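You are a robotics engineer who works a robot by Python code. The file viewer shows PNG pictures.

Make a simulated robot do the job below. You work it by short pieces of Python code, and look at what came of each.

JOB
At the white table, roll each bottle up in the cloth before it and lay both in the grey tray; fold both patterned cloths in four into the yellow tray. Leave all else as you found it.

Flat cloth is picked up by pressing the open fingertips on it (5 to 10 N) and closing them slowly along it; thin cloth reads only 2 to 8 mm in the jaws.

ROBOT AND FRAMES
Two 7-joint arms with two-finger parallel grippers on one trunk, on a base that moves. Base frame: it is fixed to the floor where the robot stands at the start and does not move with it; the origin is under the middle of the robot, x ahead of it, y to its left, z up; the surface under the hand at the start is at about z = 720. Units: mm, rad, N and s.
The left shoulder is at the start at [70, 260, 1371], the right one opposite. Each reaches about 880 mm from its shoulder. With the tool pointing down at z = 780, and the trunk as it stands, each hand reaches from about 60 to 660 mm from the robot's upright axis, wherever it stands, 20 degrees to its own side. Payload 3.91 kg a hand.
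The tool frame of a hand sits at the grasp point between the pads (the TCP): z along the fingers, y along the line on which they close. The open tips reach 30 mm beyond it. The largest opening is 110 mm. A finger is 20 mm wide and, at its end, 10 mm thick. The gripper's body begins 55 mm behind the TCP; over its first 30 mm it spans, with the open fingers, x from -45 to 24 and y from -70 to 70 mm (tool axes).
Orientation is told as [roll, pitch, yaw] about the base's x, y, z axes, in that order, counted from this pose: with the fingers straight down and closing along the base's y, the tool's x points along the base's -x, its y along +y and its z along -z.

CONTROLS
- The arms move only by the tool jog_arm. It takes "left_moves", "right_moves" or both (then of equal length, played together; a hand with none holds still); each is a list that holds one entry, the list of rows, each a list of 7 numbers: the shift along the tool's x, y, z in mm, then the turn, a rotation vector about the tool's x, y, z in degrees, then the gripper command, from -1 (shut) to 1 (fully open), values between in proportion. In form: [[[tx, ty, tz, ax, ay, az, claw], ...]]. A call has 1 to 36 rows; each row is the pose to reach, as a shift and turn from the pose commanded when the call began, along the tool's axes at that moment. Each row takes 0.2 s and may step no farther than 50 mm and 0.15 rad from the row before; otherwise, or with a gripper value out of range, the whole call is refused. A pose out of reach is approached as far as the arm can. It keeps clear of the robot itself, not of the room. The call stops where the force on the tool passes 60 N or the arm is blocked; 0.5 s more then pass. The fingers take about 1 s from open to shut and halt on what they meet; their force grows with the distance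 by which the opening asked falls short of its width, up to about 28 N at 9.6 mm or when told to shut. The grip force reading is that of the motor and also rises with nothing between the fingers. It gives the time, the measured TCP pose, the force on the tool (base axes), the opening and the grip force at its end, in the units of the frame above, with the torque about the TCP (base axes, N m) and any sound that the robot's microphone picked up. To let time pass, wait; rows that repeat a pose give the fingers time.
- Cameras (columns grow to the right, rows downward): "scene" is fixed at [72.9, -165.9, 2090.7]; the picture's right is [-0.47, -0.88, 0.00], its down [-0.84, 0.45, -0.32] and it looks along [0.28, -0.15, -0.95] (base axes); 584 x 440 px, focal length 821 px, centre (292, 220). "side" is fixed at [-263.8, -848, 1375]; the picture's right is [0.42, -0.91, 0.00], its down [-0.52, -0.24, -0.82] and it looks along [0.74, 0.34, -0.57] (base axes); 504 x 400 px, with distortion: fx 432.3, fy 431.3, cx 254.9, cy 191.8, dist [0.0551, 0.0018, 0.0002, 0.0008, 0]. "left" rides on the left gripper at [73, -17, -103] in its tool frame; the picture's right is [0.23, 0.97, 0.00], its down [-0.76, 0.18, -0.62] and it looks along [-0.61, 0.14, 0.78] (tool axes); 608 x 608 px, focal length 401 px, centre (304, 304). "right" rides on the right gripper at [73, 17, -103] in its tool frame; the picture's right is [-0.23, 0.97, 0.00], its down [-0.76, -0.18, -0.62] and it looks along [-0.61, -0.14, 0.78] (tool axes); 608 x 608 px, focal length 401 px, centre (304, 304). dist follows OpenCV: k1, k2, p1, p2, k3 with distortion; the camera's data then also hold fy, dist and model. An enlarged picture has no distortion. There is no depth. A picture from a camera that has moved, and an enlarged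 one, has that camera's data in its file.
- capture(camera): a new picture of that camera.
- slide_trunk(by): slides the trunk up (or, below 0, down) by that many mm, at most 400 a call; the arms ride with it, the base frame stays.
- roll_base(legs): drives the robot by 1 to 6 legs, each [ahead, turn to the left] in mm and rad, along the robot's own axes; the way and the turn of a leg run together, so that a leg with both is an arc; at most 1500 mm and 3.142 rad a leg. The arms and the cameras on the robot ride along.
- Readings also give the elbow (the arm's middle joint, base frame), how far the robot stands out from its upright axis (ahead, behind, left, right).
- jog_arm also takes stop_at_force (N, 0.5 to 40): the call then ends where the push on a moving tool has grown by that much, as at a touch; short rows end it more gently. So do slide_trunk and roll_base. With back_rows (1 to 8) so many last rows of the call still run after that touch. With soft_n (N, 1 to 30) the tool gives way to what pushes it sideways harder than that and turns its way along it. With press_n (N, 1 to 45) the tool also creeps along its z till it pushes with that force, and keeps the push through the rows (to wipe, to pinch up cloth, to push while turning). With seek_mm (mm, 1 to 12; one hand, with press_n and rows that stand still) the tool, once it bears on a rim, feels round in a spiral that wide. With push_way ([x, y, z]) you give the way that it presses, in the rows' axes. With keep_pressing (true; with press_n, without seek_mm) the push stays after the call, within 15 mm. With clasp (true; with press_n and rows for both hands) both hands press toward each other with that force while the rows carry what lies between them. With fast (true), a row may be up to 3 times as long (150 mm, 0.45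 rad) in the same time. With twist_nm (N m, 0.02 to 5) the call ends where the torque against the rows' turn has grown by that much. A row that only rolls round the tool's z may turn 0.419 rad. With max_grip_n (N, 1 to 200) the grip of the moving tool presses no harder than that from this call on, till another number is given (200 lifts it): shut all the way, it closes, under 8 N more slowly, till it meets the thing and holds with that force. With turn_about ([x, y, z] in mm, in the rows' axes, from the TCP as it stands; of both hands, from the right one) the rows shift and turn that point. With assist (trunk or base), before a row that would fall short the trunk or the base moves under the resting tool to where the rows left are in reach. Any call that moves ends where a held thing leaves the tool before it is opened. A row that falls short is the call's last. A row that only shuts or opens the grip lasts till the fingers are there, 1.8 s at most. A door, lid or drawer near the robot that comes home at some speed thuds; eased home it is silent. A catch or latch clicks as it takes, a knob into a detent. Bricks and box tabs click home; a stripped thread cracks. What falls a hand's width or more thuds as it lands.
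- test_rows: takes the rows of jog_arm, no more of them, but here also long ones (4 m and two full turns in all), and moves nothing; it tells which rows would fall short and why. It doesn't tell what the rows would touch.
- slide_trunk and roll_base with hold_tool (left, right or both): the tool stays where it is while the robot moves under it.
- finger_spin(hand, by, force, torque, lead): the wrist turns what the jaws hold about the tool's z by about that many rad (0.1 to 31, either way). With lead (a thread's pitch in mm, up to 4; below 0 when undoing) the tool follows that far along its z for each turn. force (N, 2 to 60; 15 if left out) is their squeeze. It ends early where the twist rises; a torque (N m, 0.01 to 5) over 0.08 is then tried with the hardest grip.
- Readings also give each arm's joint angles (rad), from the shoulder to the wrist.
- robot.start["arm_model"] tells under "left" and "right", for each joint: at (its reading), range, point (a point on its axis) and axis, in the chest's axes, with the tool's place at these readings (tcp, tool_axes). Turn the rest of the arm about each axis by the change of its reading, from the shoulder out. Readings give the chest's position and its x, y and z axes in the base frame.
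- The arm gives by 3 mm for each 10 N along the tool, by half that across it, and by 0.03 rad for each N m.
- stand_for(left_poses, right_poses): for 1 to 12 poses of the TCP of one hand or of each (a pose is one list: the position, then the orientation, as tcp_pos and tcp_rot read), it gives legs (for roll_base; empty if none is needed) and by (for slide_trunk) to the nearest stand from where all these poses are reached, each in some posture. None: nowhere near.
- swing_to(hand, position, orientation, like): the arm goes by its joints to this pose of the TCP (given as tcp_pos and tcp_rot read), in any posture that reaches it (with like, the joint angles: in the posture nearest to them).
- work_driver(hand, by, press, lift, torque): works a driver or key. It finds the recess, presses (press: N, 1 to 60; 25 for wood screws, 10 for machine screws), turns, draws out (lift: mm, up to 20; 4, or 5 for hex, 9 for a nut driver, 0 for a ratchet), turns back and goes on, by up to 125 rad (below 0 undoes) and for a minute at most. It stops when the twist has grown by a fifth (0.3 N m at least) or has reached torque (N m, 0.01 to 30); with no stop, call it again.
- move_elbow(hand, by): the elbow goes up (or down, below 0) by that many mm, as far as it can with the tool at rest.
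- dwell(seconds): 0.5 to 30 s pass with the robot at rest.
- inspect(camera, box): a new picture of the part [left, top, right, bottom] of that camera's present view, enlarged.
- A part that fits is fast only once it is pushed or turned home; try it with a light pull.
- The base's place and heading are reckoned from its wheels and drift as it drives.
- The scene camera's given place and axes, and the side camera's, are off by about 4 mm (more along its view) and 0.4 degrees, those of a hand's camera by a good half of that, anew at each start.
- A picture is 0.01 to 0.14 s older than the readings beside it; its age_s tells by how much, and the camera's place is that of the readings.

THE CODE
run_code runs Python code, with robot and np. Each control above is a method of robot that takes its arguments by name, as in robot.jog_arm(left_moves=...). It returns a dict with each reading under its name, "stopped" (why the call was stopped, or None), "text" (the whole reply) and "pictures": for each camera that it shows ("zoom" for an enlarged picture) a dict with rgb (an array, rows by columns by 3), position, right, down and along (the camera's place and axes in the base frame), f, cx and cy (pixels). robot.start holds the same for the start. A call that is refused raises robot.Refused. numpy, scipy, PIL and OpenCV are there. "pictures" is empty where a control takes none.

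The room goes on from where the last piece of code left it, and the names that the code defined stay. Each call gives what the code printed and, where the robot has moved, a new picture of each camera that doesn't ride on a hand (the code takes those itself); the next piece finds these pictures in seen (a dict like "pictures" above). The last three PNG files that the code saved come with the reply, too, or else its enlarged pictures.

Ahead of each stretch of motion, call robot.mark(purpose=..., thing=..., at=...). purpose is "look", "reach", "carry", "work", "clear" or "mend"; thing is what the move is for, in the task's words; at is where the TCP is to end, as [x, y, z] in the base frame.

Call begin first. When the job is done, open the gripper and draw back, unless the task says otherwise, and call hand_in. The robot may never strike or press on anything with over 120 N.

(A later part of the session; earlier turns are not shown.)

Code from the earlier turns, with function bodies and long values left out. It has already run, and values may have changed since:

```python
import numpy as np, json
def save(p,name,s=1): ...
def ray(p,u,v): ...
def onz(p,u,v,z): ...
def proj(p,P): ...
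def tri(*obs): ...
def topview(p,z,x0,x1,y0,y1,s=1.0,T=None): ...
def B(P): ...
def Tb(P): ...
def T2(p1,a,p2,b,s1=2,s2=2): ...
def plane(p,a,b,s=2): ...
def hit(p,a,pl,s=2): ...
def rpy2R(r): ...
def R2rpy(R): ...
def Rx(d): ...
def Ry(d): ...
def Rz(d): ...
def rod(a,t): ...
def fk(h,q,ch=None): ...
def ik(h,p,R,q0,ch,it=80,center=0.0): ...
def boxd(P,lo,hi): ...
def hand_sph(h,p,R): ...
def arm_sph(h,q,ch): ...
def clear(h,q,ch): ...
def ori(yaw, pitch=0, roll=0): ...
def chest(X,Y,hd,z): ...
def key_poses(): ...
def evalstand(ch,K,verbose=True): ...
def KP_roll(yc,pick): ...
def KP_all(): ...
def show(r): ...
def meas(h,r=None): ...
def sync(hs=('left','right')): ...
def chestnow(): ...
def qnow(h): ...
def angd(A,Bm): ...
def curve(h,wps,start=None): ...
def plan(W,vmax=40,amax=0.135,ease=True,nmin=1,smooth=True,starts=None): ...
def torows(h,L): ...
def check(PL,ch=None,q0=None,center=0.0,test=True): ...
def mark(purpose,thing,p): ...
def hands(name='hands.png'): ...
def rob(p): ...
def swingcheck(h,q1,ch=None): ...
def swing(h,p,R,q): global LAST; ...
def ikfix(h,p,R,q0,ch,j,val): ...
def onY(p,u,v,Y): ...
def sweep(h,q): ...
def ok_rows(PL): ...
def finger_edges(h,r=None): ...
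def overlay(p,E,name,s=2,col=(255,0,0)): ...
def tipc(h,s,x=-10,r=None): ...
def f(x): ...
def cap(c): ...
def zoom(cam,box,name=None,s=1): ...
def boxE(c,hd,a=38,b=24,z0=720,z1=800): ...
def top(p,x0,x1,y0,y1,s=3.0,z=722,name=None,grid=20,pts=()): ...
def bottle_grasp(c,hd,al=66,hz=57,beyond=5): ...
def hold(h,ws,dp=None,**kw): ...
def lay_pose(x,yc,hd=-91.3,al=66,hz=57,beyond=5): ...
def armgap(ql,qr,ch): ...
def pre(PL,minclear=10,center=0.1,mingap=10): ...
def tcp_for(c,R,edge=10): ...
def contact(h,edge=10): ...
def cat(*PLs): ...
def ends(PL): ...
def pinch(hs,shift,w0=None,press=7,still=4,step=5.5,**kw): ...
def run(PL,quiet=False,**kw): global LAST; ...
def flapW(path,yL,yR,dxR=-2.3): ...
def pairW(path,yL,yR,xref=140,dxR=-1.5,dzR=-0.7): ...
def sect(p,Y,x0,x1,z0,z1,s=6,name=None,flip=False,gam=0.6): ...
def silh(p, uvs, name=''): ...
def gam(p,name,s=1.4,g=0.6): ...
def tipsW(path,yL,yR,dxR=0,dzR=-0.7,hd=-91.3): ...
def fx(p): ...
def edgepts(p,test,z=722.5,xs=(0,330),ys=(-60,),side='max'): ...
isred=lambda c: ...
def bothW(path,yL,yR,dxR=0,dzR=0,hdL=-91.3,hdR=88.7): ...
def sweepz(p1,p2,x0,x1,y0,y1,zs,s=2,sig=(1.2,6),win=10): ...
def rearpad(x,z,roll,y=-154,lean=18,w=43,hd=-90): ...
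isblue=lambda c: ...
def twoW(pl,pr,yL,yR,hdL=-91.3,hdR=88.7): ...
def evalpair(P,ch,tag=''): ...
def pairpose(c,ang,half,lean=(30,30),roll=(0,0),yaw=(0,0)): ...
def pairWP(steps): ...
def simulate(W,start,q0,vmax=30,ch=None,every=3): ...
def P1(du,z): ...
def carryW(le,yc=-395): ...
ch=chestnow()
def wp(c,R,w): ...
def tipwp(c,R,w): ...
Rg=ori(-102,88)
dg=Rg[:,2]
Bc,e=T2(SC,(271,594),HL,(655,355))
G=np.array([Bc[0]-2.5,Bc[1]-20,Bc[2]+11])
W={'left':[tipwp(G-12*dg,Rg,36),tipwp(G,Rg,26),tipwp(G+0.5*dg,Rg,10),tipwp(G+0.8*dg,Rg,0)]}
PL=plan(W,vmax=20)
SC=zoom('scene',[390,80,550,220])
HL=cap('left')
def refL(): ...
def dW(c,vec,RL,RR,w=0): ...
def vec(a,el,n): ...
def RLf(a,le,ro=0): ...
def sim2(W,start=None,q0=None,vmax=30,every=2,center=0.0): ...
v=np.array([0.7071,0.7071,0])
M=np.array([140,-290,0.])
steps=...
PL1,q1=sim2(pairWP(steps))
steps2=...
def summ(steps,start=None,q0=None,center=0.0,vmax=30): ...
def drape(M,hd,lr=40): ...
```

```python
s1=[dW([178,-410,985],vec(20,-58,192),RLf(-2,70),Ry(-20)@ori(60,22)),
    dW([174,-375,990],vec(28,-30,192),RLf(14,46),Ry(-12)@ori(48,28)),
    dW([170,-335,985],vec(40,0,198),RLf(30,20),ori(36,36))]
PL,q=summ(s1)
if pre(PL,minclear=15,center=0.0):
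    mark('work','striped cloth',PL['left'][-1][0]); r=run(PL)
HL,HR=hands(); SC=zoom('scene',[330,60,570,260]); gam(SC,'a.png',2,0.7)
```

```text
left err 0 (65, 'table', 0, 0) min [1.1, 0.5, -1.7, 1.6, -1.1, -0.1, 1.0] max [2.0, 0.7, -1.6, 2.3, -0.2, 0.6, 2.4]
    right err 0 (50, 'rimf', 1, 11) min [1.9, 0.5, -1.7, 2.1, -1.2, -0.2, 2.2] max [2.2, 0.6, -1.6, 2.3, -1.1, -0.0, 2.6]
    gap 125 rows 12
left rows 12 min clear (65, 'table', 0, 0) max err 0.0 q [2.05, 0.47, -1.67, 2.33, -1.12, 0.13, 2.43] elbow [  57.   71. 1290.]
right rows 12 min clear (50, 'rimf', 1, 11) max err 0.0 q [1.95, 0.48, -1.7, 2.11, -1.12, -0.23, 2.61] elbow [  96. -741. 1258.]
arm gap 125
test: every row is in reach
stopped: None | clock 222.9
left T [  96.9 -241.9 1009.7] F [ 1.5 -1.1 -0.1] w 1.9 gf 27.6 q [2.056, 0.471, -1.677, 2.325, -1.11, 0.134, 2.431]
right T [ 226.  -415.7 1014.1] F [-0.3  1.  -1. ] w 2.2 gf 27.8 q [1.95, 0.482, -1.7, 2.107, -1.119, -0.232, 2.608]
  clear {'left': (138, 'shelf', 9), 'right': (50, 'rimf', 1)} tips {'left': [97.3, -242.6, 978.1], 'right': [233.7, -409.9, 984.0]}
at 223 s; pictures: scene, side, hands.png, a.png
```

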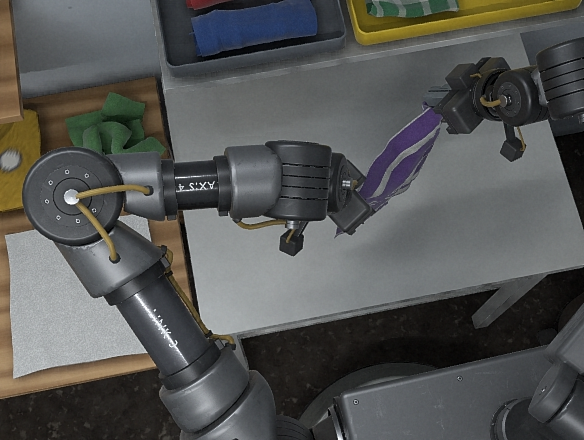

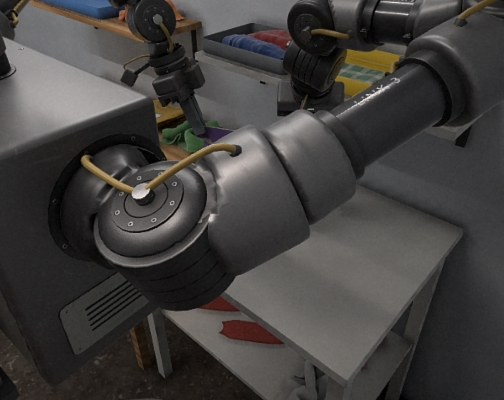

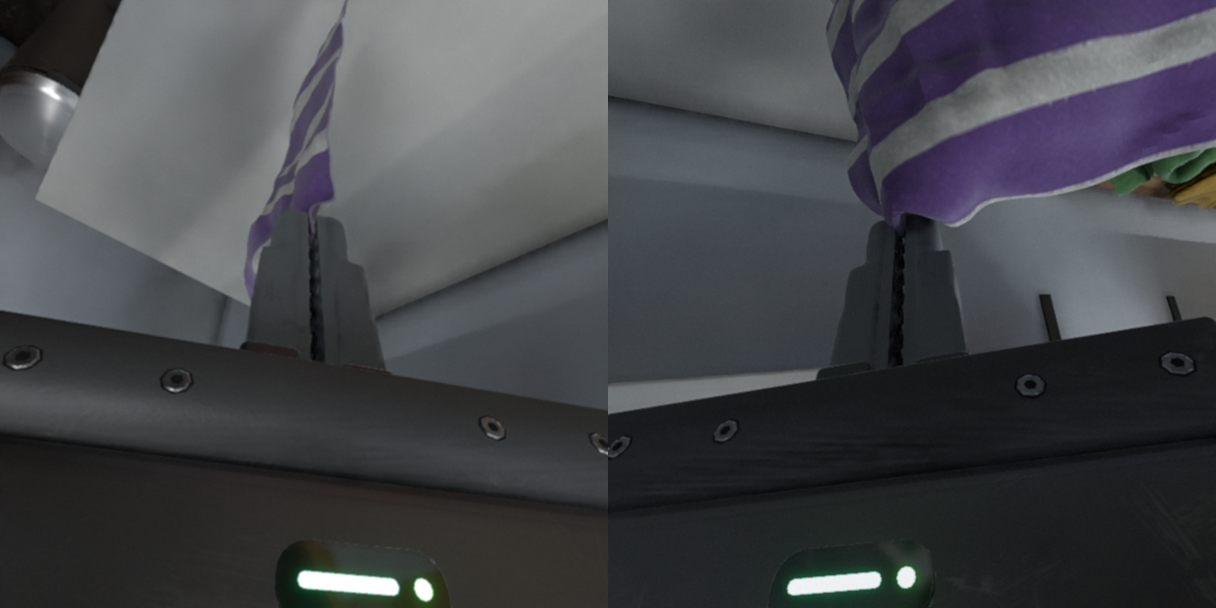

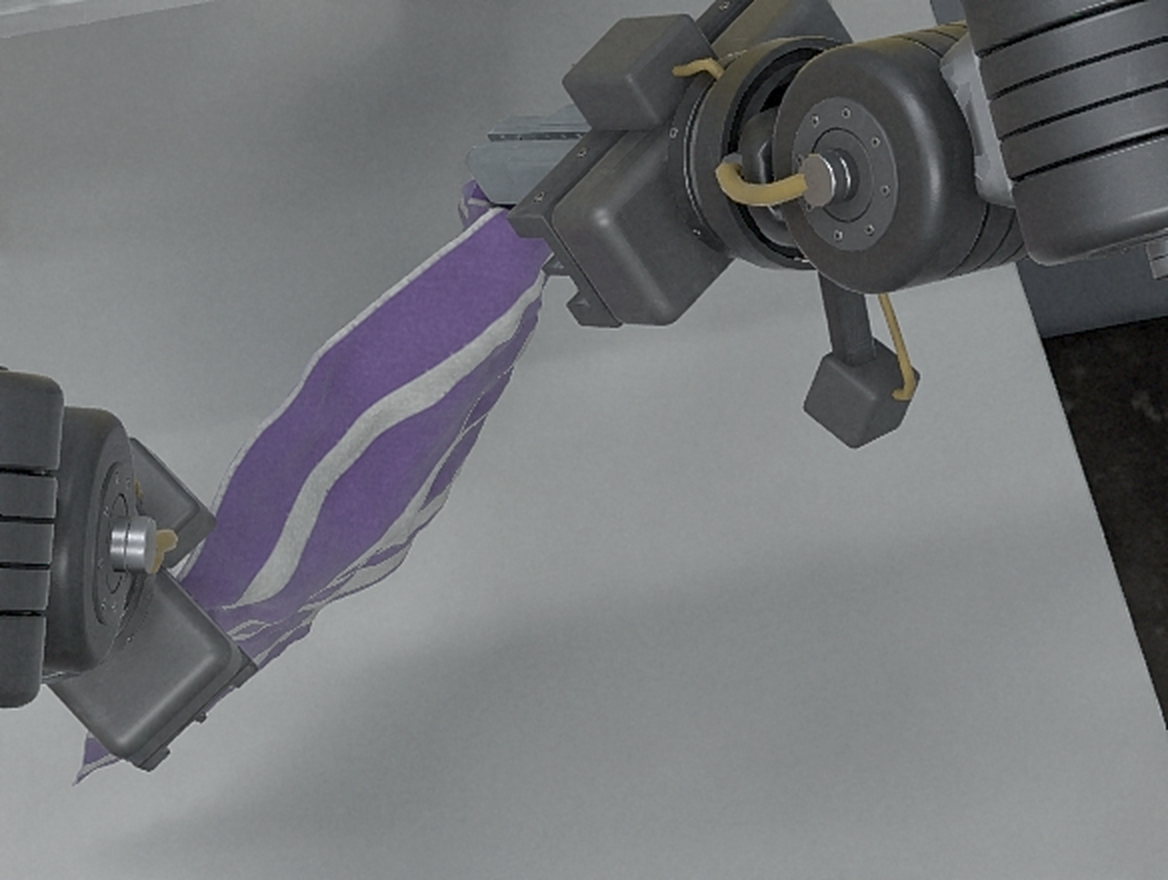

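```python
M=np.array([135,-340,0.])
s2=[dW(M+70*v+[0,0,968],vec(43,0,201),RLf(32,20),ori(33,41)),
    dW(M+86*v+[0,0,942],vec(45,0,202),RLf(33,20),ori(32,42)),
    dW(M+55*v+[0,0,916],vec(45,0,202),RLf(33,22),ori(33,41)),
    dW(M+0*v+[0,0,872],vec(45,0,202),RLf(32,24),ori(34,39)),
    dW(M-48*v+[0,0,830],vec(45,0,202),RLf(30,26),ori(35,37))]
PL,q=summ(s2,vmax=22)
if pre(PL,minclear=12,center=0.0):
    mark('work','striped cloth',PL['left'][-1][0]); r=run(PL)
HL,HR=hands(); SC=zoom('scene',[300,70,560,290]); top(SC,-40,360,-560,-140,2.6,z=722,name='a.png')
```

```text
left err 5 (117, 'shelf', 9, 3) min [1.8, -0.1, -2.5, 2.3, -1.1, -0.7, 2.3] max [2.2, 0.6, -1.7, 2.5, -0.2, 0.1, 2.5]
    right err 0 (15, 'shelf', 1, 3) min [1.6, 0.3, -1.9, 2.0, -1.1, -0.7, 2.6] max [1.9, 0.5, -1.7, 2.3, -1.0, -0.3, 2.7]
    gap 124 rows 13
left rows 13 min clear (117, 'shelf', 9, 3) max err 4.7 q [2.1, -0.09, -2.54, 2.48, -0.21, -0.65, 2.48] elbow [  88. -122. 1298.]
right rows 13 min clear (15, 'shelf', 1, 3) max err 0.0 q [1.64, 0.55, -1.88, 2.32, -1.0, -0.72, 2.59] elbow [ 109. -764. 1144.]
arm gap 124
test: every row is in reach
stopped: None | clock 226.4
left T [  18.7 -283.7  852.1] F [ 0.9 -0.8 -0.2] w 1.9 gf 28.0 q [1.916, 0.094, -2.22, 2.512, -0.686, -0.644, 2.609]
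right T [ 164.2 -450.4  859.1] F [-0.3  1.  -1.1] w 2.2 gf 28.2 q [1.642, 0.548, -1.892, 2.314, -0.986, -0.723, 2.581]
  clear {'left': (172, 'table', 0), 'right': (130, 'shelf', 1)} tips {'left': [20.7, -287.2, 820.7], 'right': [172.4, -444.5, 829.1]}
at 226 s; pictures: scene, side, hands.png, a.png
```

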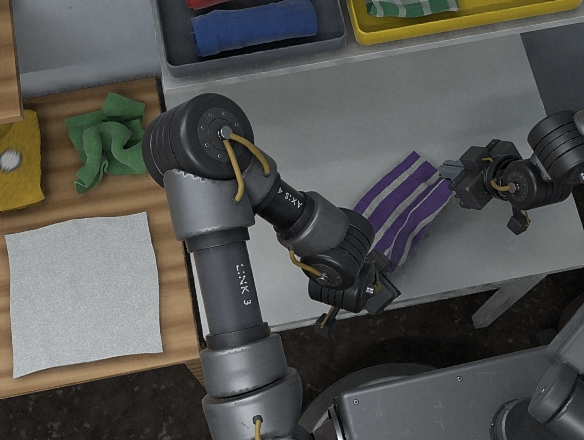

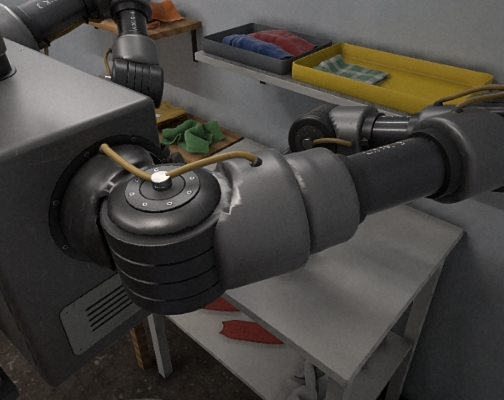

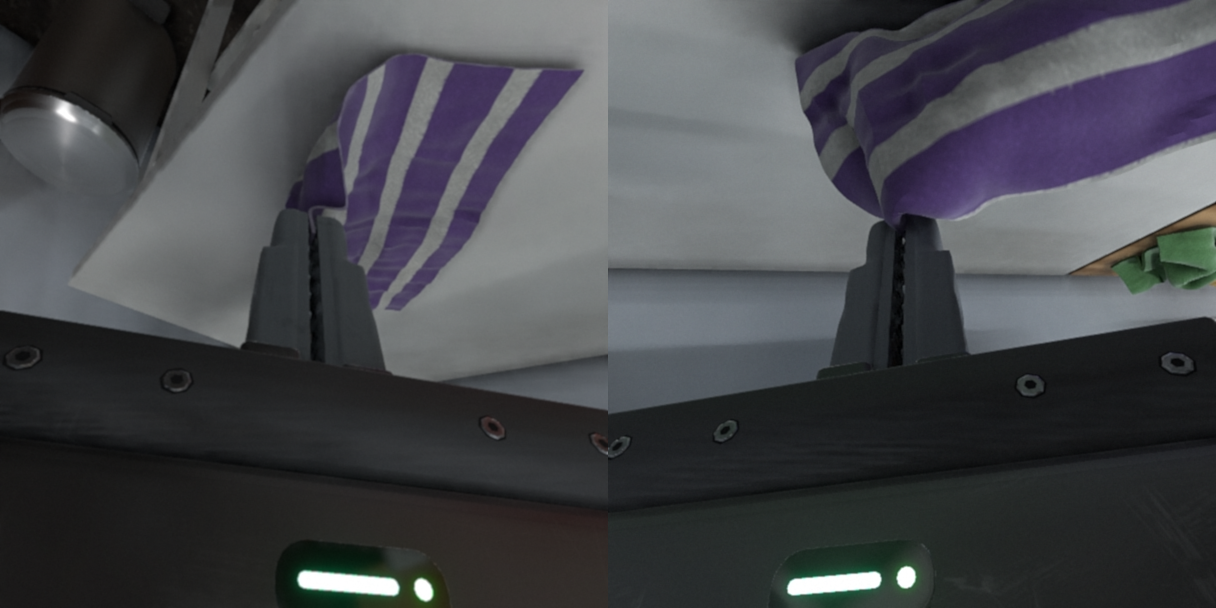

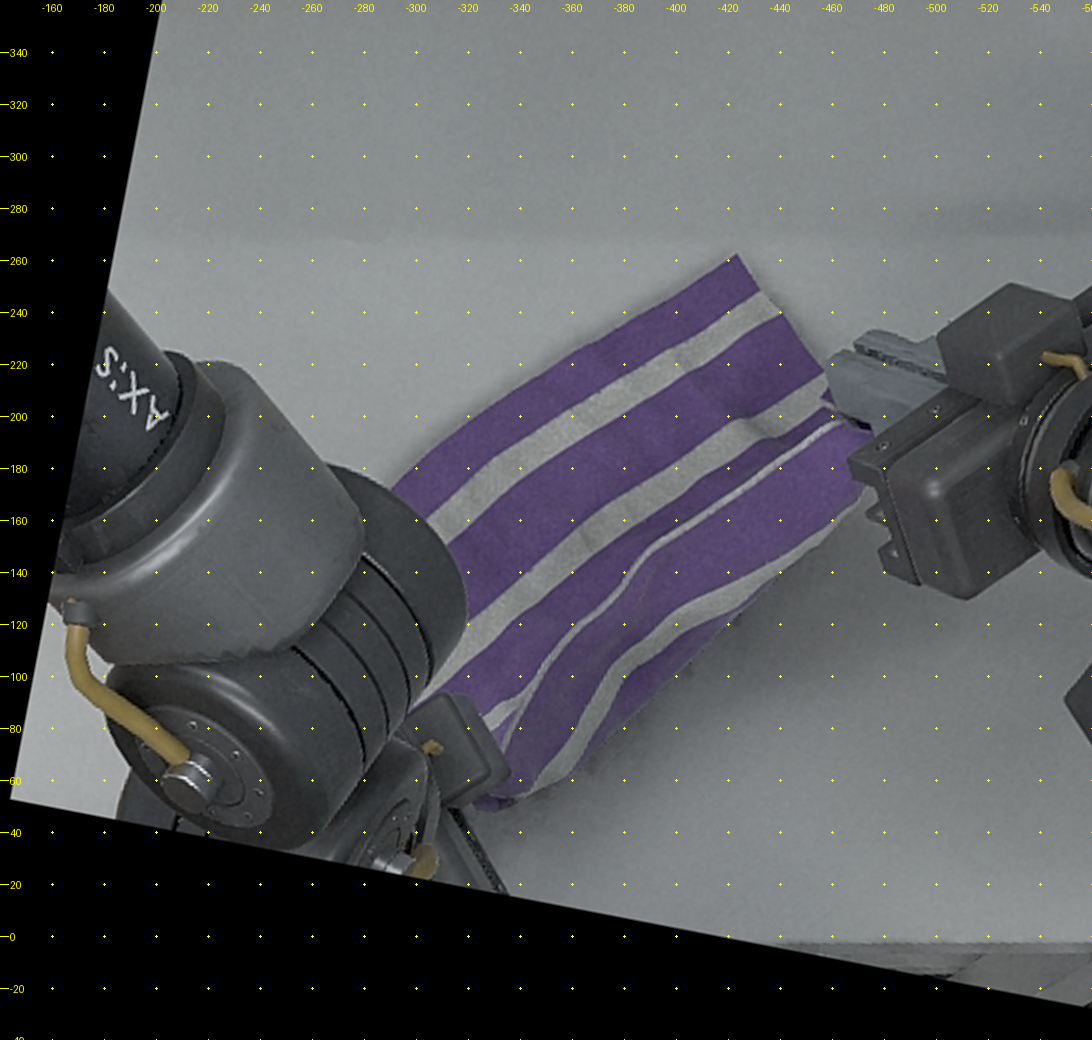

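```python
top(HL,-20,320,-500,-160,3,z=722,name='a.png')
for uv in ((583,70),(541,69),(514,68),(454,62),(428,57),(401,310)): print(uv,Tb(onz(HL,uv[0],uv[1],722)).round(1))
ZL=zoom('left',[260,20,600,360]); gam(ZL,'b.png',2,0.7)
print(refL(),contact('right'))
```

```text
(583, 70) [ 110.3 -209.8  722. ]
(541, 69) [  96.9 -222.8  722. ]
(514, 68) [  88.  -231.2  722. ]
(454, 62) [  66.3 -249.2  722. ]
(428, 57) [  55.9 -256.4  722. ]
(401, 310) [ 267.3 -424.8  722. ]
[  29.8 -302.7  829.4] [ 172.4 -444.5  829.1]
at 226 s; pictures: a.png, b.png
```

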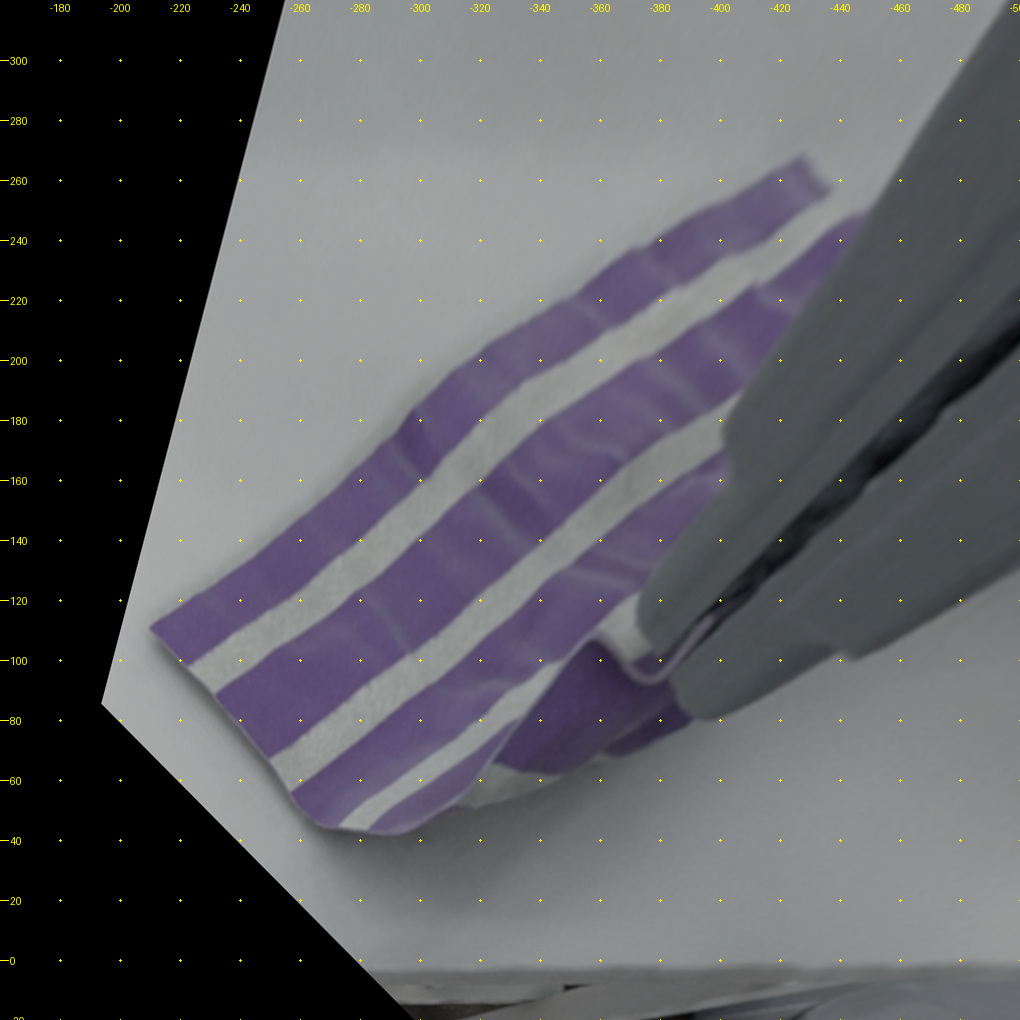

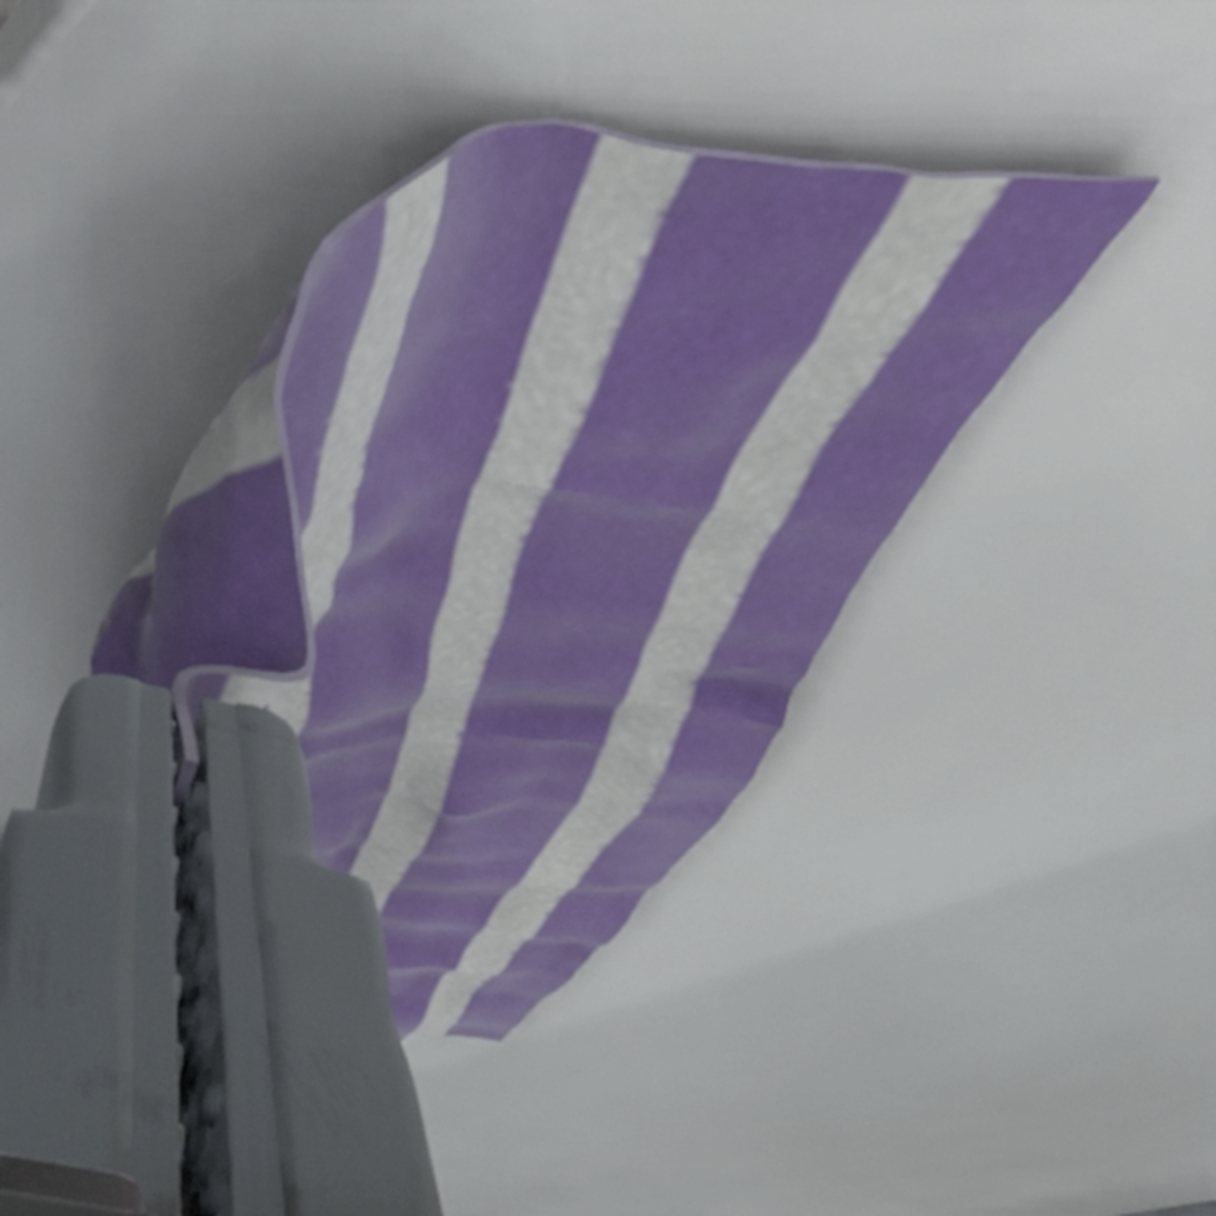

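```python
Dc=np.array([264.5,-425.5,0]); Cc=np.array([109.5,-210.5,0]); ep=(Cc-Dc)/np.linalg.norm(Cc-Dc); eq=np.array([-ep[1],ep[0],0]); print(ep,eq)
def pq(p,q,h): return Dc+p*ep+q*eq+np.array([0,0,722+h])
for P_ in (refL(),contact('right')): print((P_-Dc)@ep,(P_-Dc)@eq,P_[2]-722)
def two(l,r_,RL,RR,w=0): return {'left':(tcp_for(pq(*l),RL,-10),RL),'right':(tcp_for(pq(*r_),RR,10),RR)},w
s3=[two((240,108,92),(29,92,88),RLf(30,24,8),ori(32,38)),
    two((241,72,74),(26,68,70),RLf(31,21,22),ori(28,39)),
    two((241,42,44),(24,46,44),RLf(33,17,36),ori(24,40)),
    two((241,28,27),(23,35,28),RLf(34,15,42),ori(21,41))]
PL,q=summ(s3,vmax=18)
if pre(PL,minclear=12,center=0.0):
    mark('work','striped cloth',PL['left'][-1][0]); r=run(PL)
HL,HR=hands(); SC=zoom('scene',[300,70,560,290]); top(SC,-40,360,-560,-140,2.6,z=722,name='a.png')
```

```text
[-0.6  0.8  0. ] [-0.8 -0.6  0. ]
236.85307269052652 118.62683487579721 107.43629629734005
38.39713915075436 85.80608818867847 107.1453999945411
    left err 0 (43, 'table', 10, 8) min [1.6, 0.2, -2.2, 1.8, -0.7, -0.6, 2.0] max [1.9, 0.5, -2.2, 2.5, -0.4, 0.5, 2.5]
    right err 0 (61, 'table', 0, 8) min [1.4, 0.4, -1.9, 2.0, -1.0, -1.0, 2.6] max [1.6, 0.6, -1.9, 2.3, -0.9, -0.8, 2.6]
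    gap 137 rows 9
left rows 9 min clear (43, 'table', 10, 8) max err 0.0 q [1.59, 0.49, -2.24, 1.75, -0.45, 0.53, 1.99] elbow [  88.   86. 1118.]
right rows 9 min clear (61, 'table', 0, 8) max err 0.1 q [1.43, 0.43, -1.93, 2.04, -0.88, -0.96, 2.6] elbow [ 121. -723. 1072.]
arm gap 137
test: every row is in reach
stopped: None | clock 229.0
left T [ 106.4 -222.1  768.6] F [ 1.2 -1.1  0.1] w 1.9 gf 28.2 q [1.557, 0.513, -2.183, 1.745, -0.506, 0.524, 1.967]
right T [ 211.8 -431.2  778.2] F [-0.3  0.9 -1.1] w 2.2 gf 28.0 q [1.422, 0.435, -1.929, 2.039, -0.867, -0.958, 2.571]
  clear {'left': (43, 'table', 10), 'right': (60, 'table', 0)} tips {'left': [87.8, -232.5, 745.2], 'right': [223.1, -426.8, 749.0]}
at 229 s; pictures: scene, side, hands.png, a.png
```

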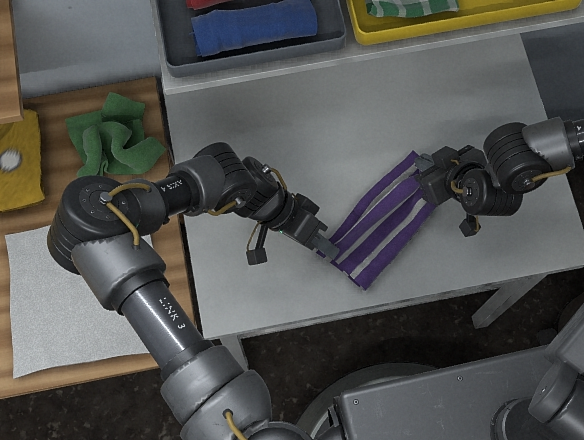

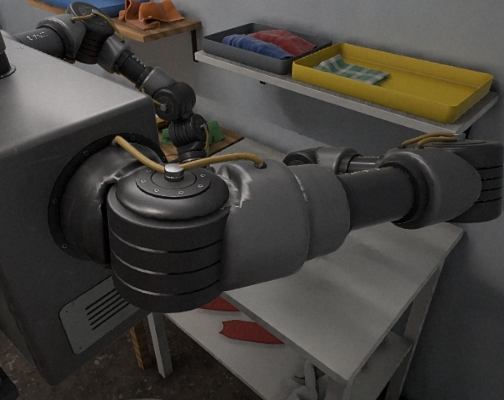

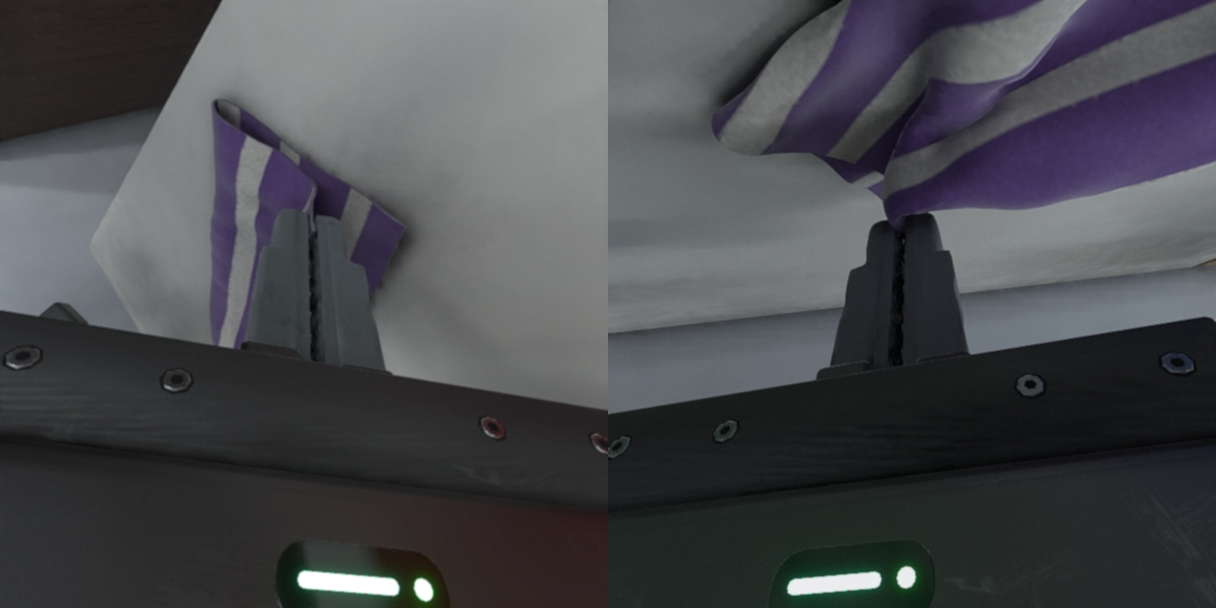

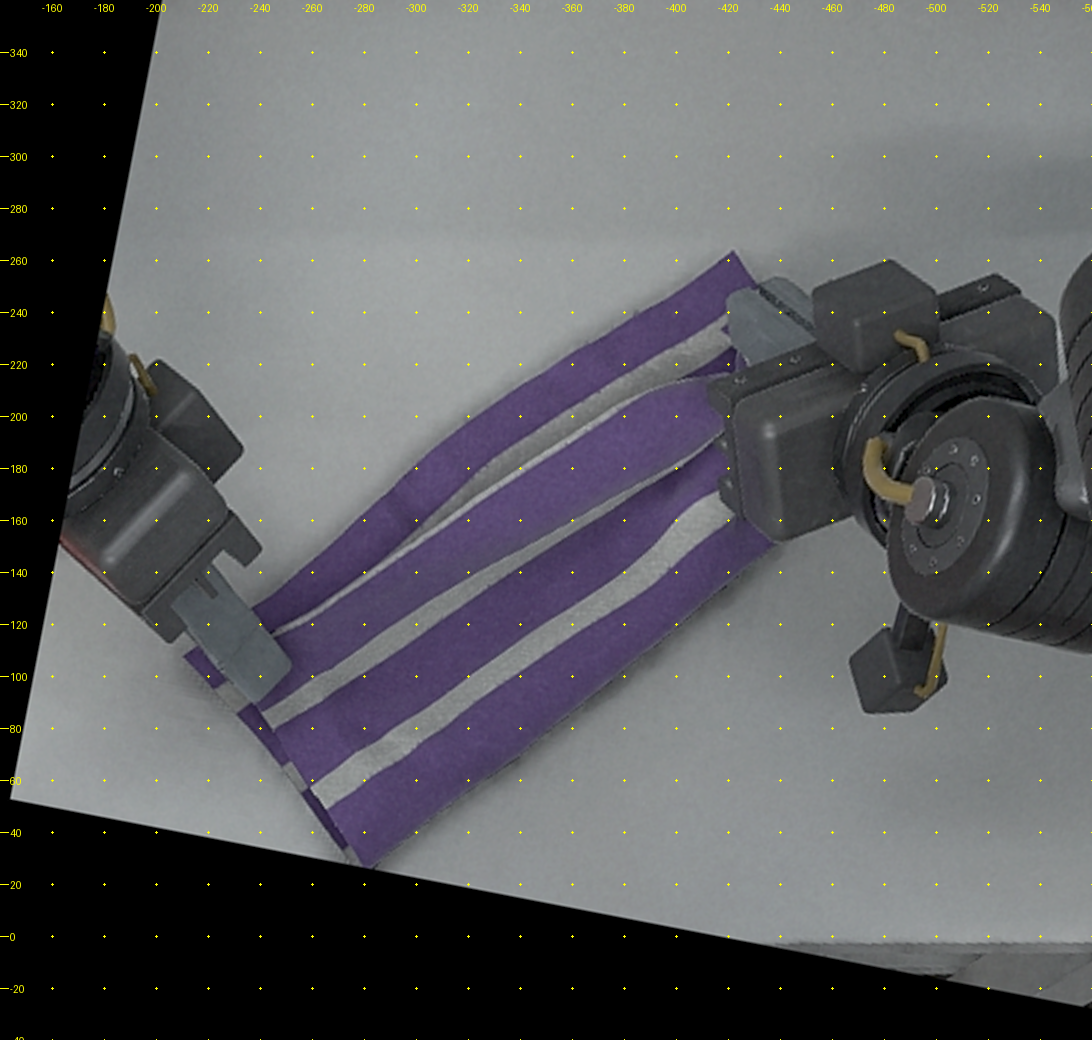

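```python
s4=[two((244,21,20),(22,26,19),RLf(35,13,46),ori(12,41)),
    two((245,17,16),(22,20,12),RLf(35,12,48),ori(4,41))]
PL,q=summ(s4,vmax=10)
if pre(PL,minclear=12,center=0.0):
    mark('work','striped cloth',PL['left'][-1][0]); r=run(PL)
HL,HR=hands(); SC=zoom('scene',[300,110,520,300]); top(SC,-20,320,-520,-180,3,z=724,name='a.png')
```

```text
left err 0 (23, 'table', 10, 3) min [1.5, 0.5, -2.2, 1.6, -0.5, 0.6, 1.9] max [1.5, 0.5, -2.2, 1.7, -0.5, 0.7, 2.0]
    right err 6 (42, 'table', 0, 3) min [1.2, 0.3, -1.9, 1.9, -1.4, -1.1, 2.7] max [1.4, 0.4, -1.6, 2.0, -1.0, -1.0, 3.0]
    gap 129 rows 4
left rows 4 min clear (23, 'table', 10, 3) max err 0.0 q [1.52, 0.48, -2.2, 1.6, -0.51, 0.71, 1.92] elbow [  90.   80. 1095.]
right rows 4 min clear (42, 'table', 0, 3) max err 6.0 q [1.16, 0.31, -1.56, 1.85, -1.44, -1.12, 2.97] elbow [ 108. -676.  986.]
arm gap 129
test: every row is in reach
 resync right off [0.2 0.2 0.3] 0.038
stopped: None | clock 230.6
left T [ 115.3 -212.   756.4] F [ 1.1 -0.8 -0.2] w 1.9 gf 28.0 q [1.518, 0.48, -2.201, 1.6, -0.52, 0.707, 1.923]
right T [ 223.5 -420.   763.5] F [-0.9  1.  -1.2] w 2.2 gf 28.7 q [1.189, 0.295, -1.59, 1.876, -1.466, -1.1, 3.012]
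  clear {'left': (23, 'table', 10), 'right': (46, 'table', 0)} tips {'left': [94.2, -222.4, 735.3], 'right': [235.5, -418.7, 734.3]}
at 231 s; pictures: scene, side, hands.png, a.png
```

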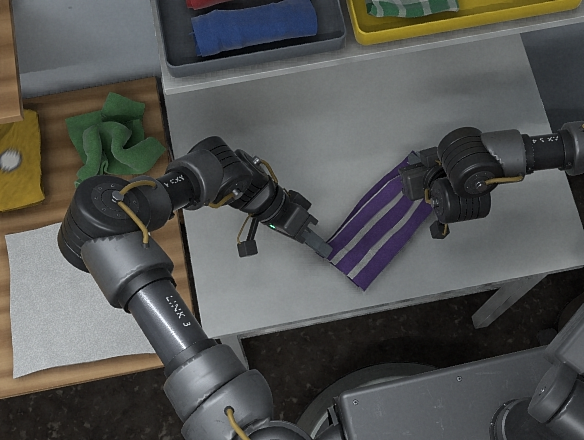

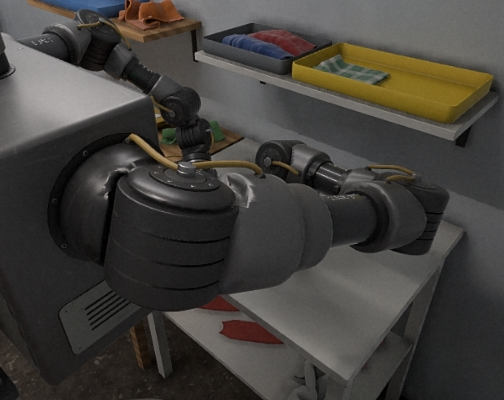

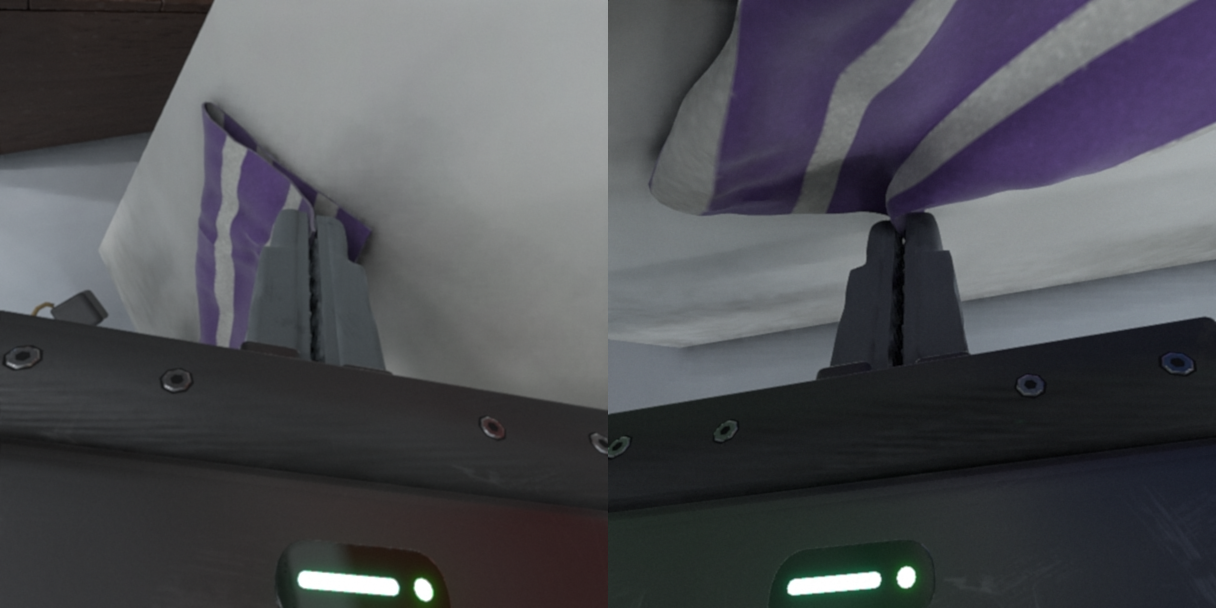

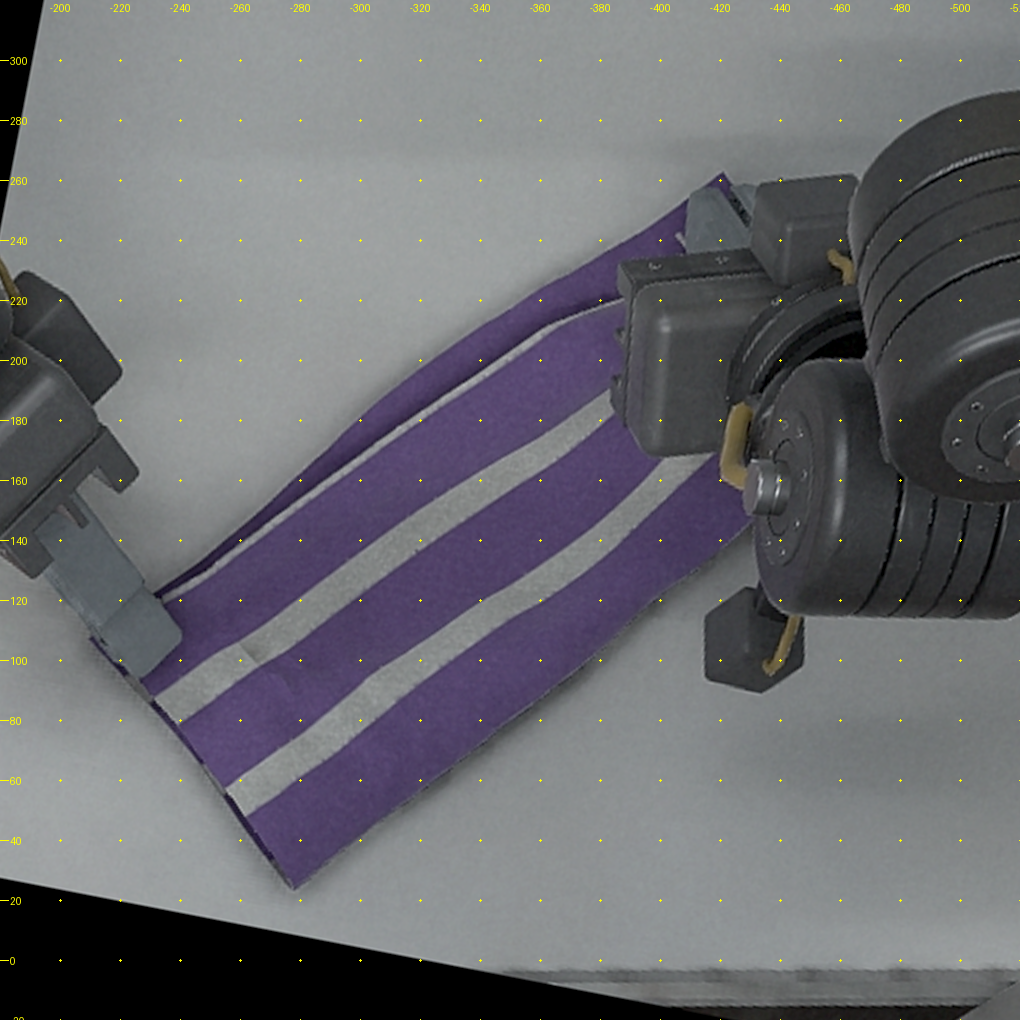

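```python
s5=[two((245,14,19),(22,18,14),RLf(35,12,48),ori(7,41),12),
    two((245,-10,23),(22,8,26),RLf(35,12,46),ori(12,41),20),
    two((240,-22,50),(26,8,58),RLf(30,12,35),ori(22,39),26)]
PL,q=summ(s5,vmax=16)
if pre(PL,minclear=12,center=0.0):
    mark('clear','striped cloth',PL['left'][-1][0]); r=run(PL)
HL,HR=hands(); SC=zoom('scene',[300,110,520,300]); top(SC,-20,320,-520,-180,3,z=724,name='a.png')
for le_ in ((8,27),(12,30),(15,25),(20,30)):
    evalpair(pairpose([143,-351,722],-54,39,le_),ch,str(le_))
```

```text
left err 0 (26, 'table', 10, 0) min [1.5, 0.4, -2.3, 1.6, -0.6, 0.6, 1.9] max [1.7, 0.5, -2.2, 1.7, -0.5, 0.7, 1.9]
    right err 0 (47, 'table', 0, 0) min [1.2, 0.3, -1.6, 1.9, -1.4, -1.1, 2.5] max [1.3, 0.4, -1.5, 2.0, -1.2, -0.9, 3.0]
    gap 129 rows 6
left rows 6 min clear (26, 'table', 10, 0) max err 0.0 q [1.69, 0.44, -2.25, 1.66, -0.6, 0.62, 1.87] elbow [  96.   70. 1155.]
right rows 6 min clear (47, 'table', 0, 0) max err 0.0 q [1.27, 0.42, -1.53, 1.97, -1.22, -0.89, 2.54] elbow [ 111. -719. 1028.]
arm gap 129
test: every row is in reach
stopped: None | clock 232.2
left T [ 147.4 -196.4  794.4] F [ 0.9 -1.  -0.2] w 24.6 gf 0.0 q [1.665, 0.463, -2.197, 1.655, -0.656, 0.6, 1.847]
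right T [ 232.8 -414.   809. ] F [-0.7  0.7 -1.3] w 26.2 gf 0.0 q [1.285, 0.422, -1.553, 1.969, -1.204, -0.89, 2.548]
  clear {'left': (34, 'shelf', 17), 'right': (95, 'table', 0)} tips {'left': [130.1, -202.4, 768.6], 'right': [243.1, -409.8, 779.4]}
(8, 27) | l err 0/0 (48, 'shelf') q [1.5, -0.0, -1.9, 1.4, -1.2, 0.1, 0.5] | r err 0/0 (64, 'table') q [1.3, 0.2, -1.8, 2.1, -1.3, -0.8, 2.7] gap 28
(12, 30) | l err 0/0 (37, 'shelf') q [1.5, 0.0, -1.9, 1.4, -1.2, 0.2, 0.4] | r err 0/0 (58, 'table') q [1.3, 0.3, -1.8, 2.1, -1.2, -0.9, 2.7] gap 41
(15, 25) | l err 0/0 (29, 'shelf') q [1.5, 0.0, -1.9, 1.4, -1.1, 0.2, 0.4] | r err 0/0 (68, 'table') q [1.3, 0.2, -1.8, 2.1, -1.3, -0.8, 2.8] gap 37
(20, 30) | l err 0/0 (16, 'shelf') q [1.5, 0.0, -1.9, 1.3, -1.1, 0.3, 0.3] | r err 0/0 (58, 'table') q [1.3, 0.3, -1.8, 2.1, -1.2, -0.9, 2.7] gap 56
at 232 s; pictures: scene, side, hands.png, a.png
```

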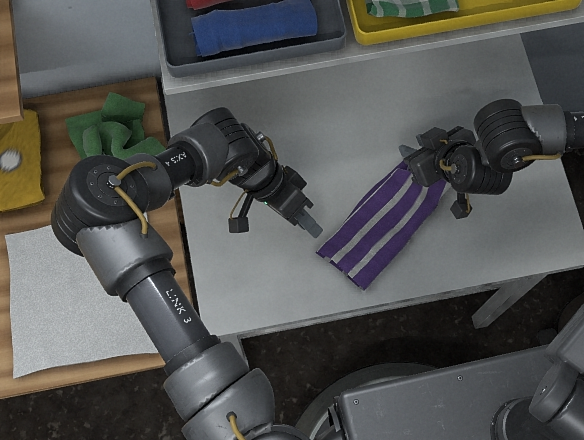

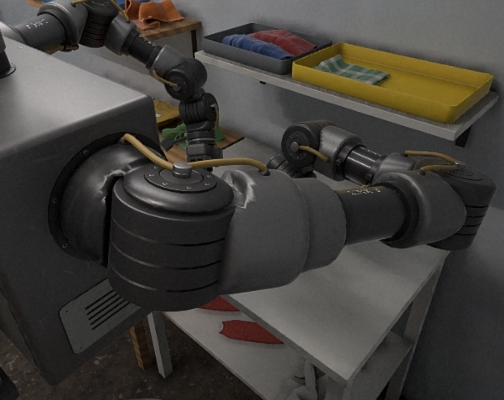

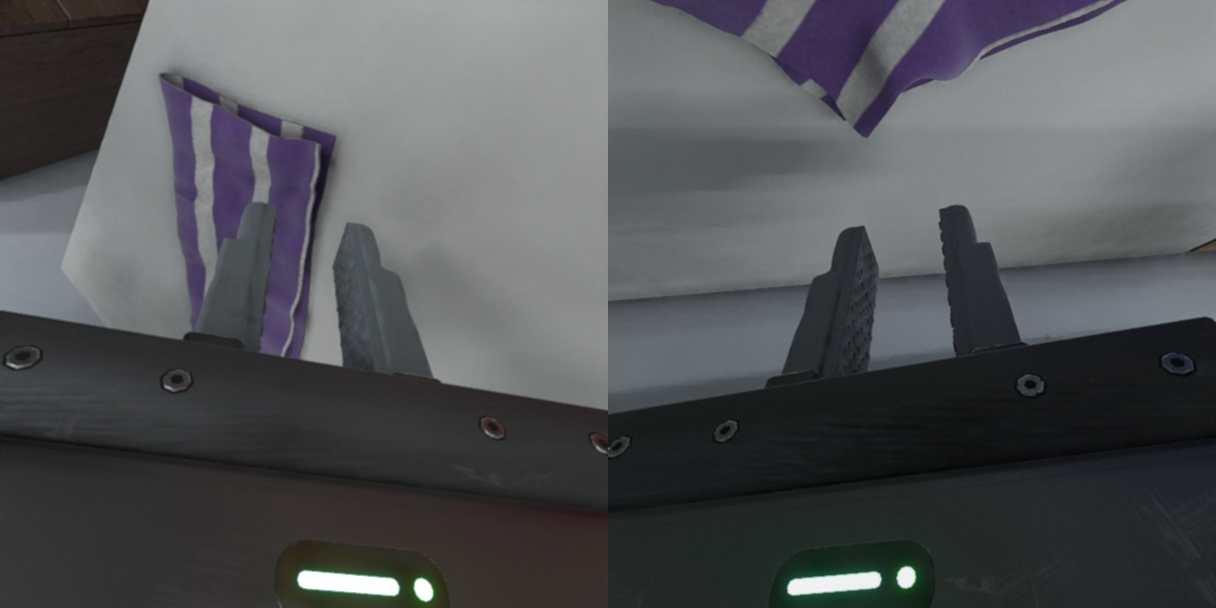

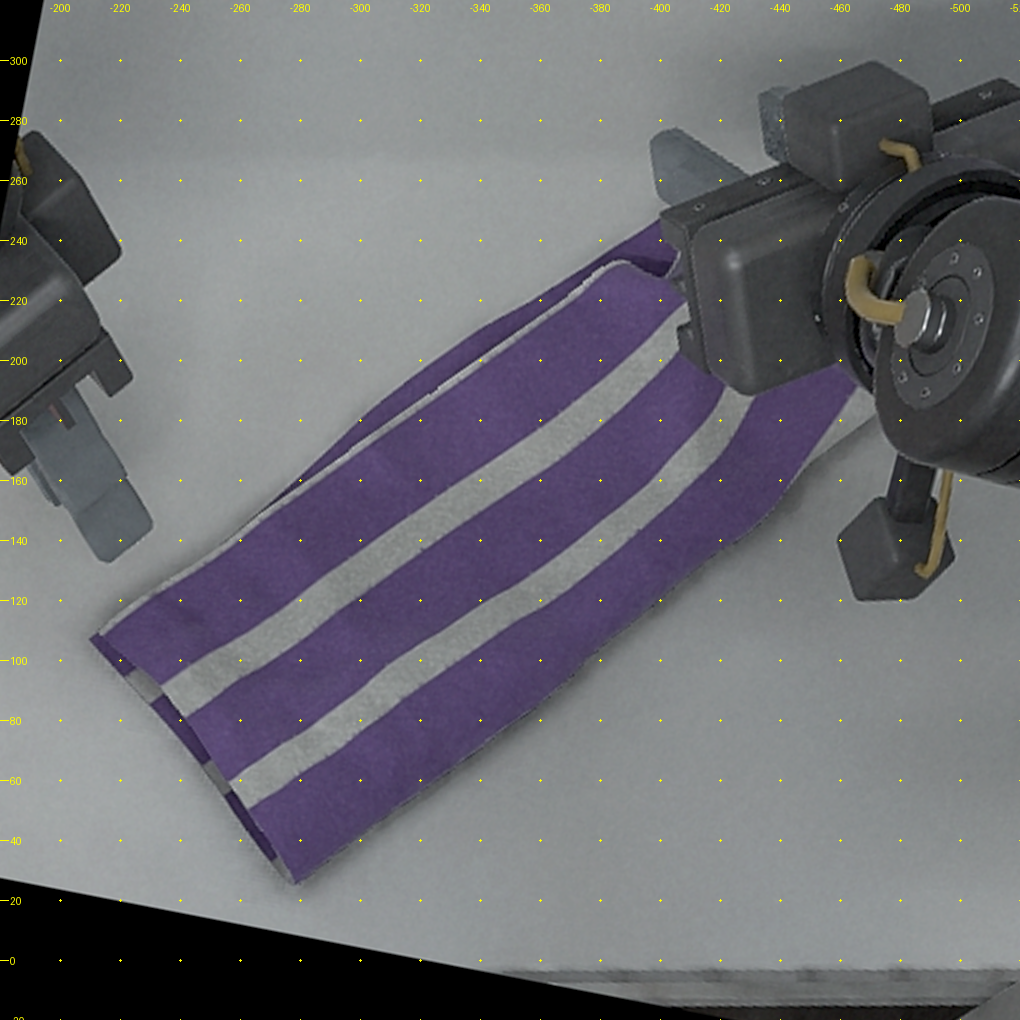

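```python
ZR=zoom('right',[120,0,420,200]); gam(ZR,'a.png',2,0.55)
top(HR,170,290,-490,-350,7,z=726,name='b.png',grid=10)
ZL=zoom('left',[240,280,360,400]); gam(ZL,'c.png',1,0.6)
```

```text
at 232 s; pictures: a.png, b.png, c.png
```

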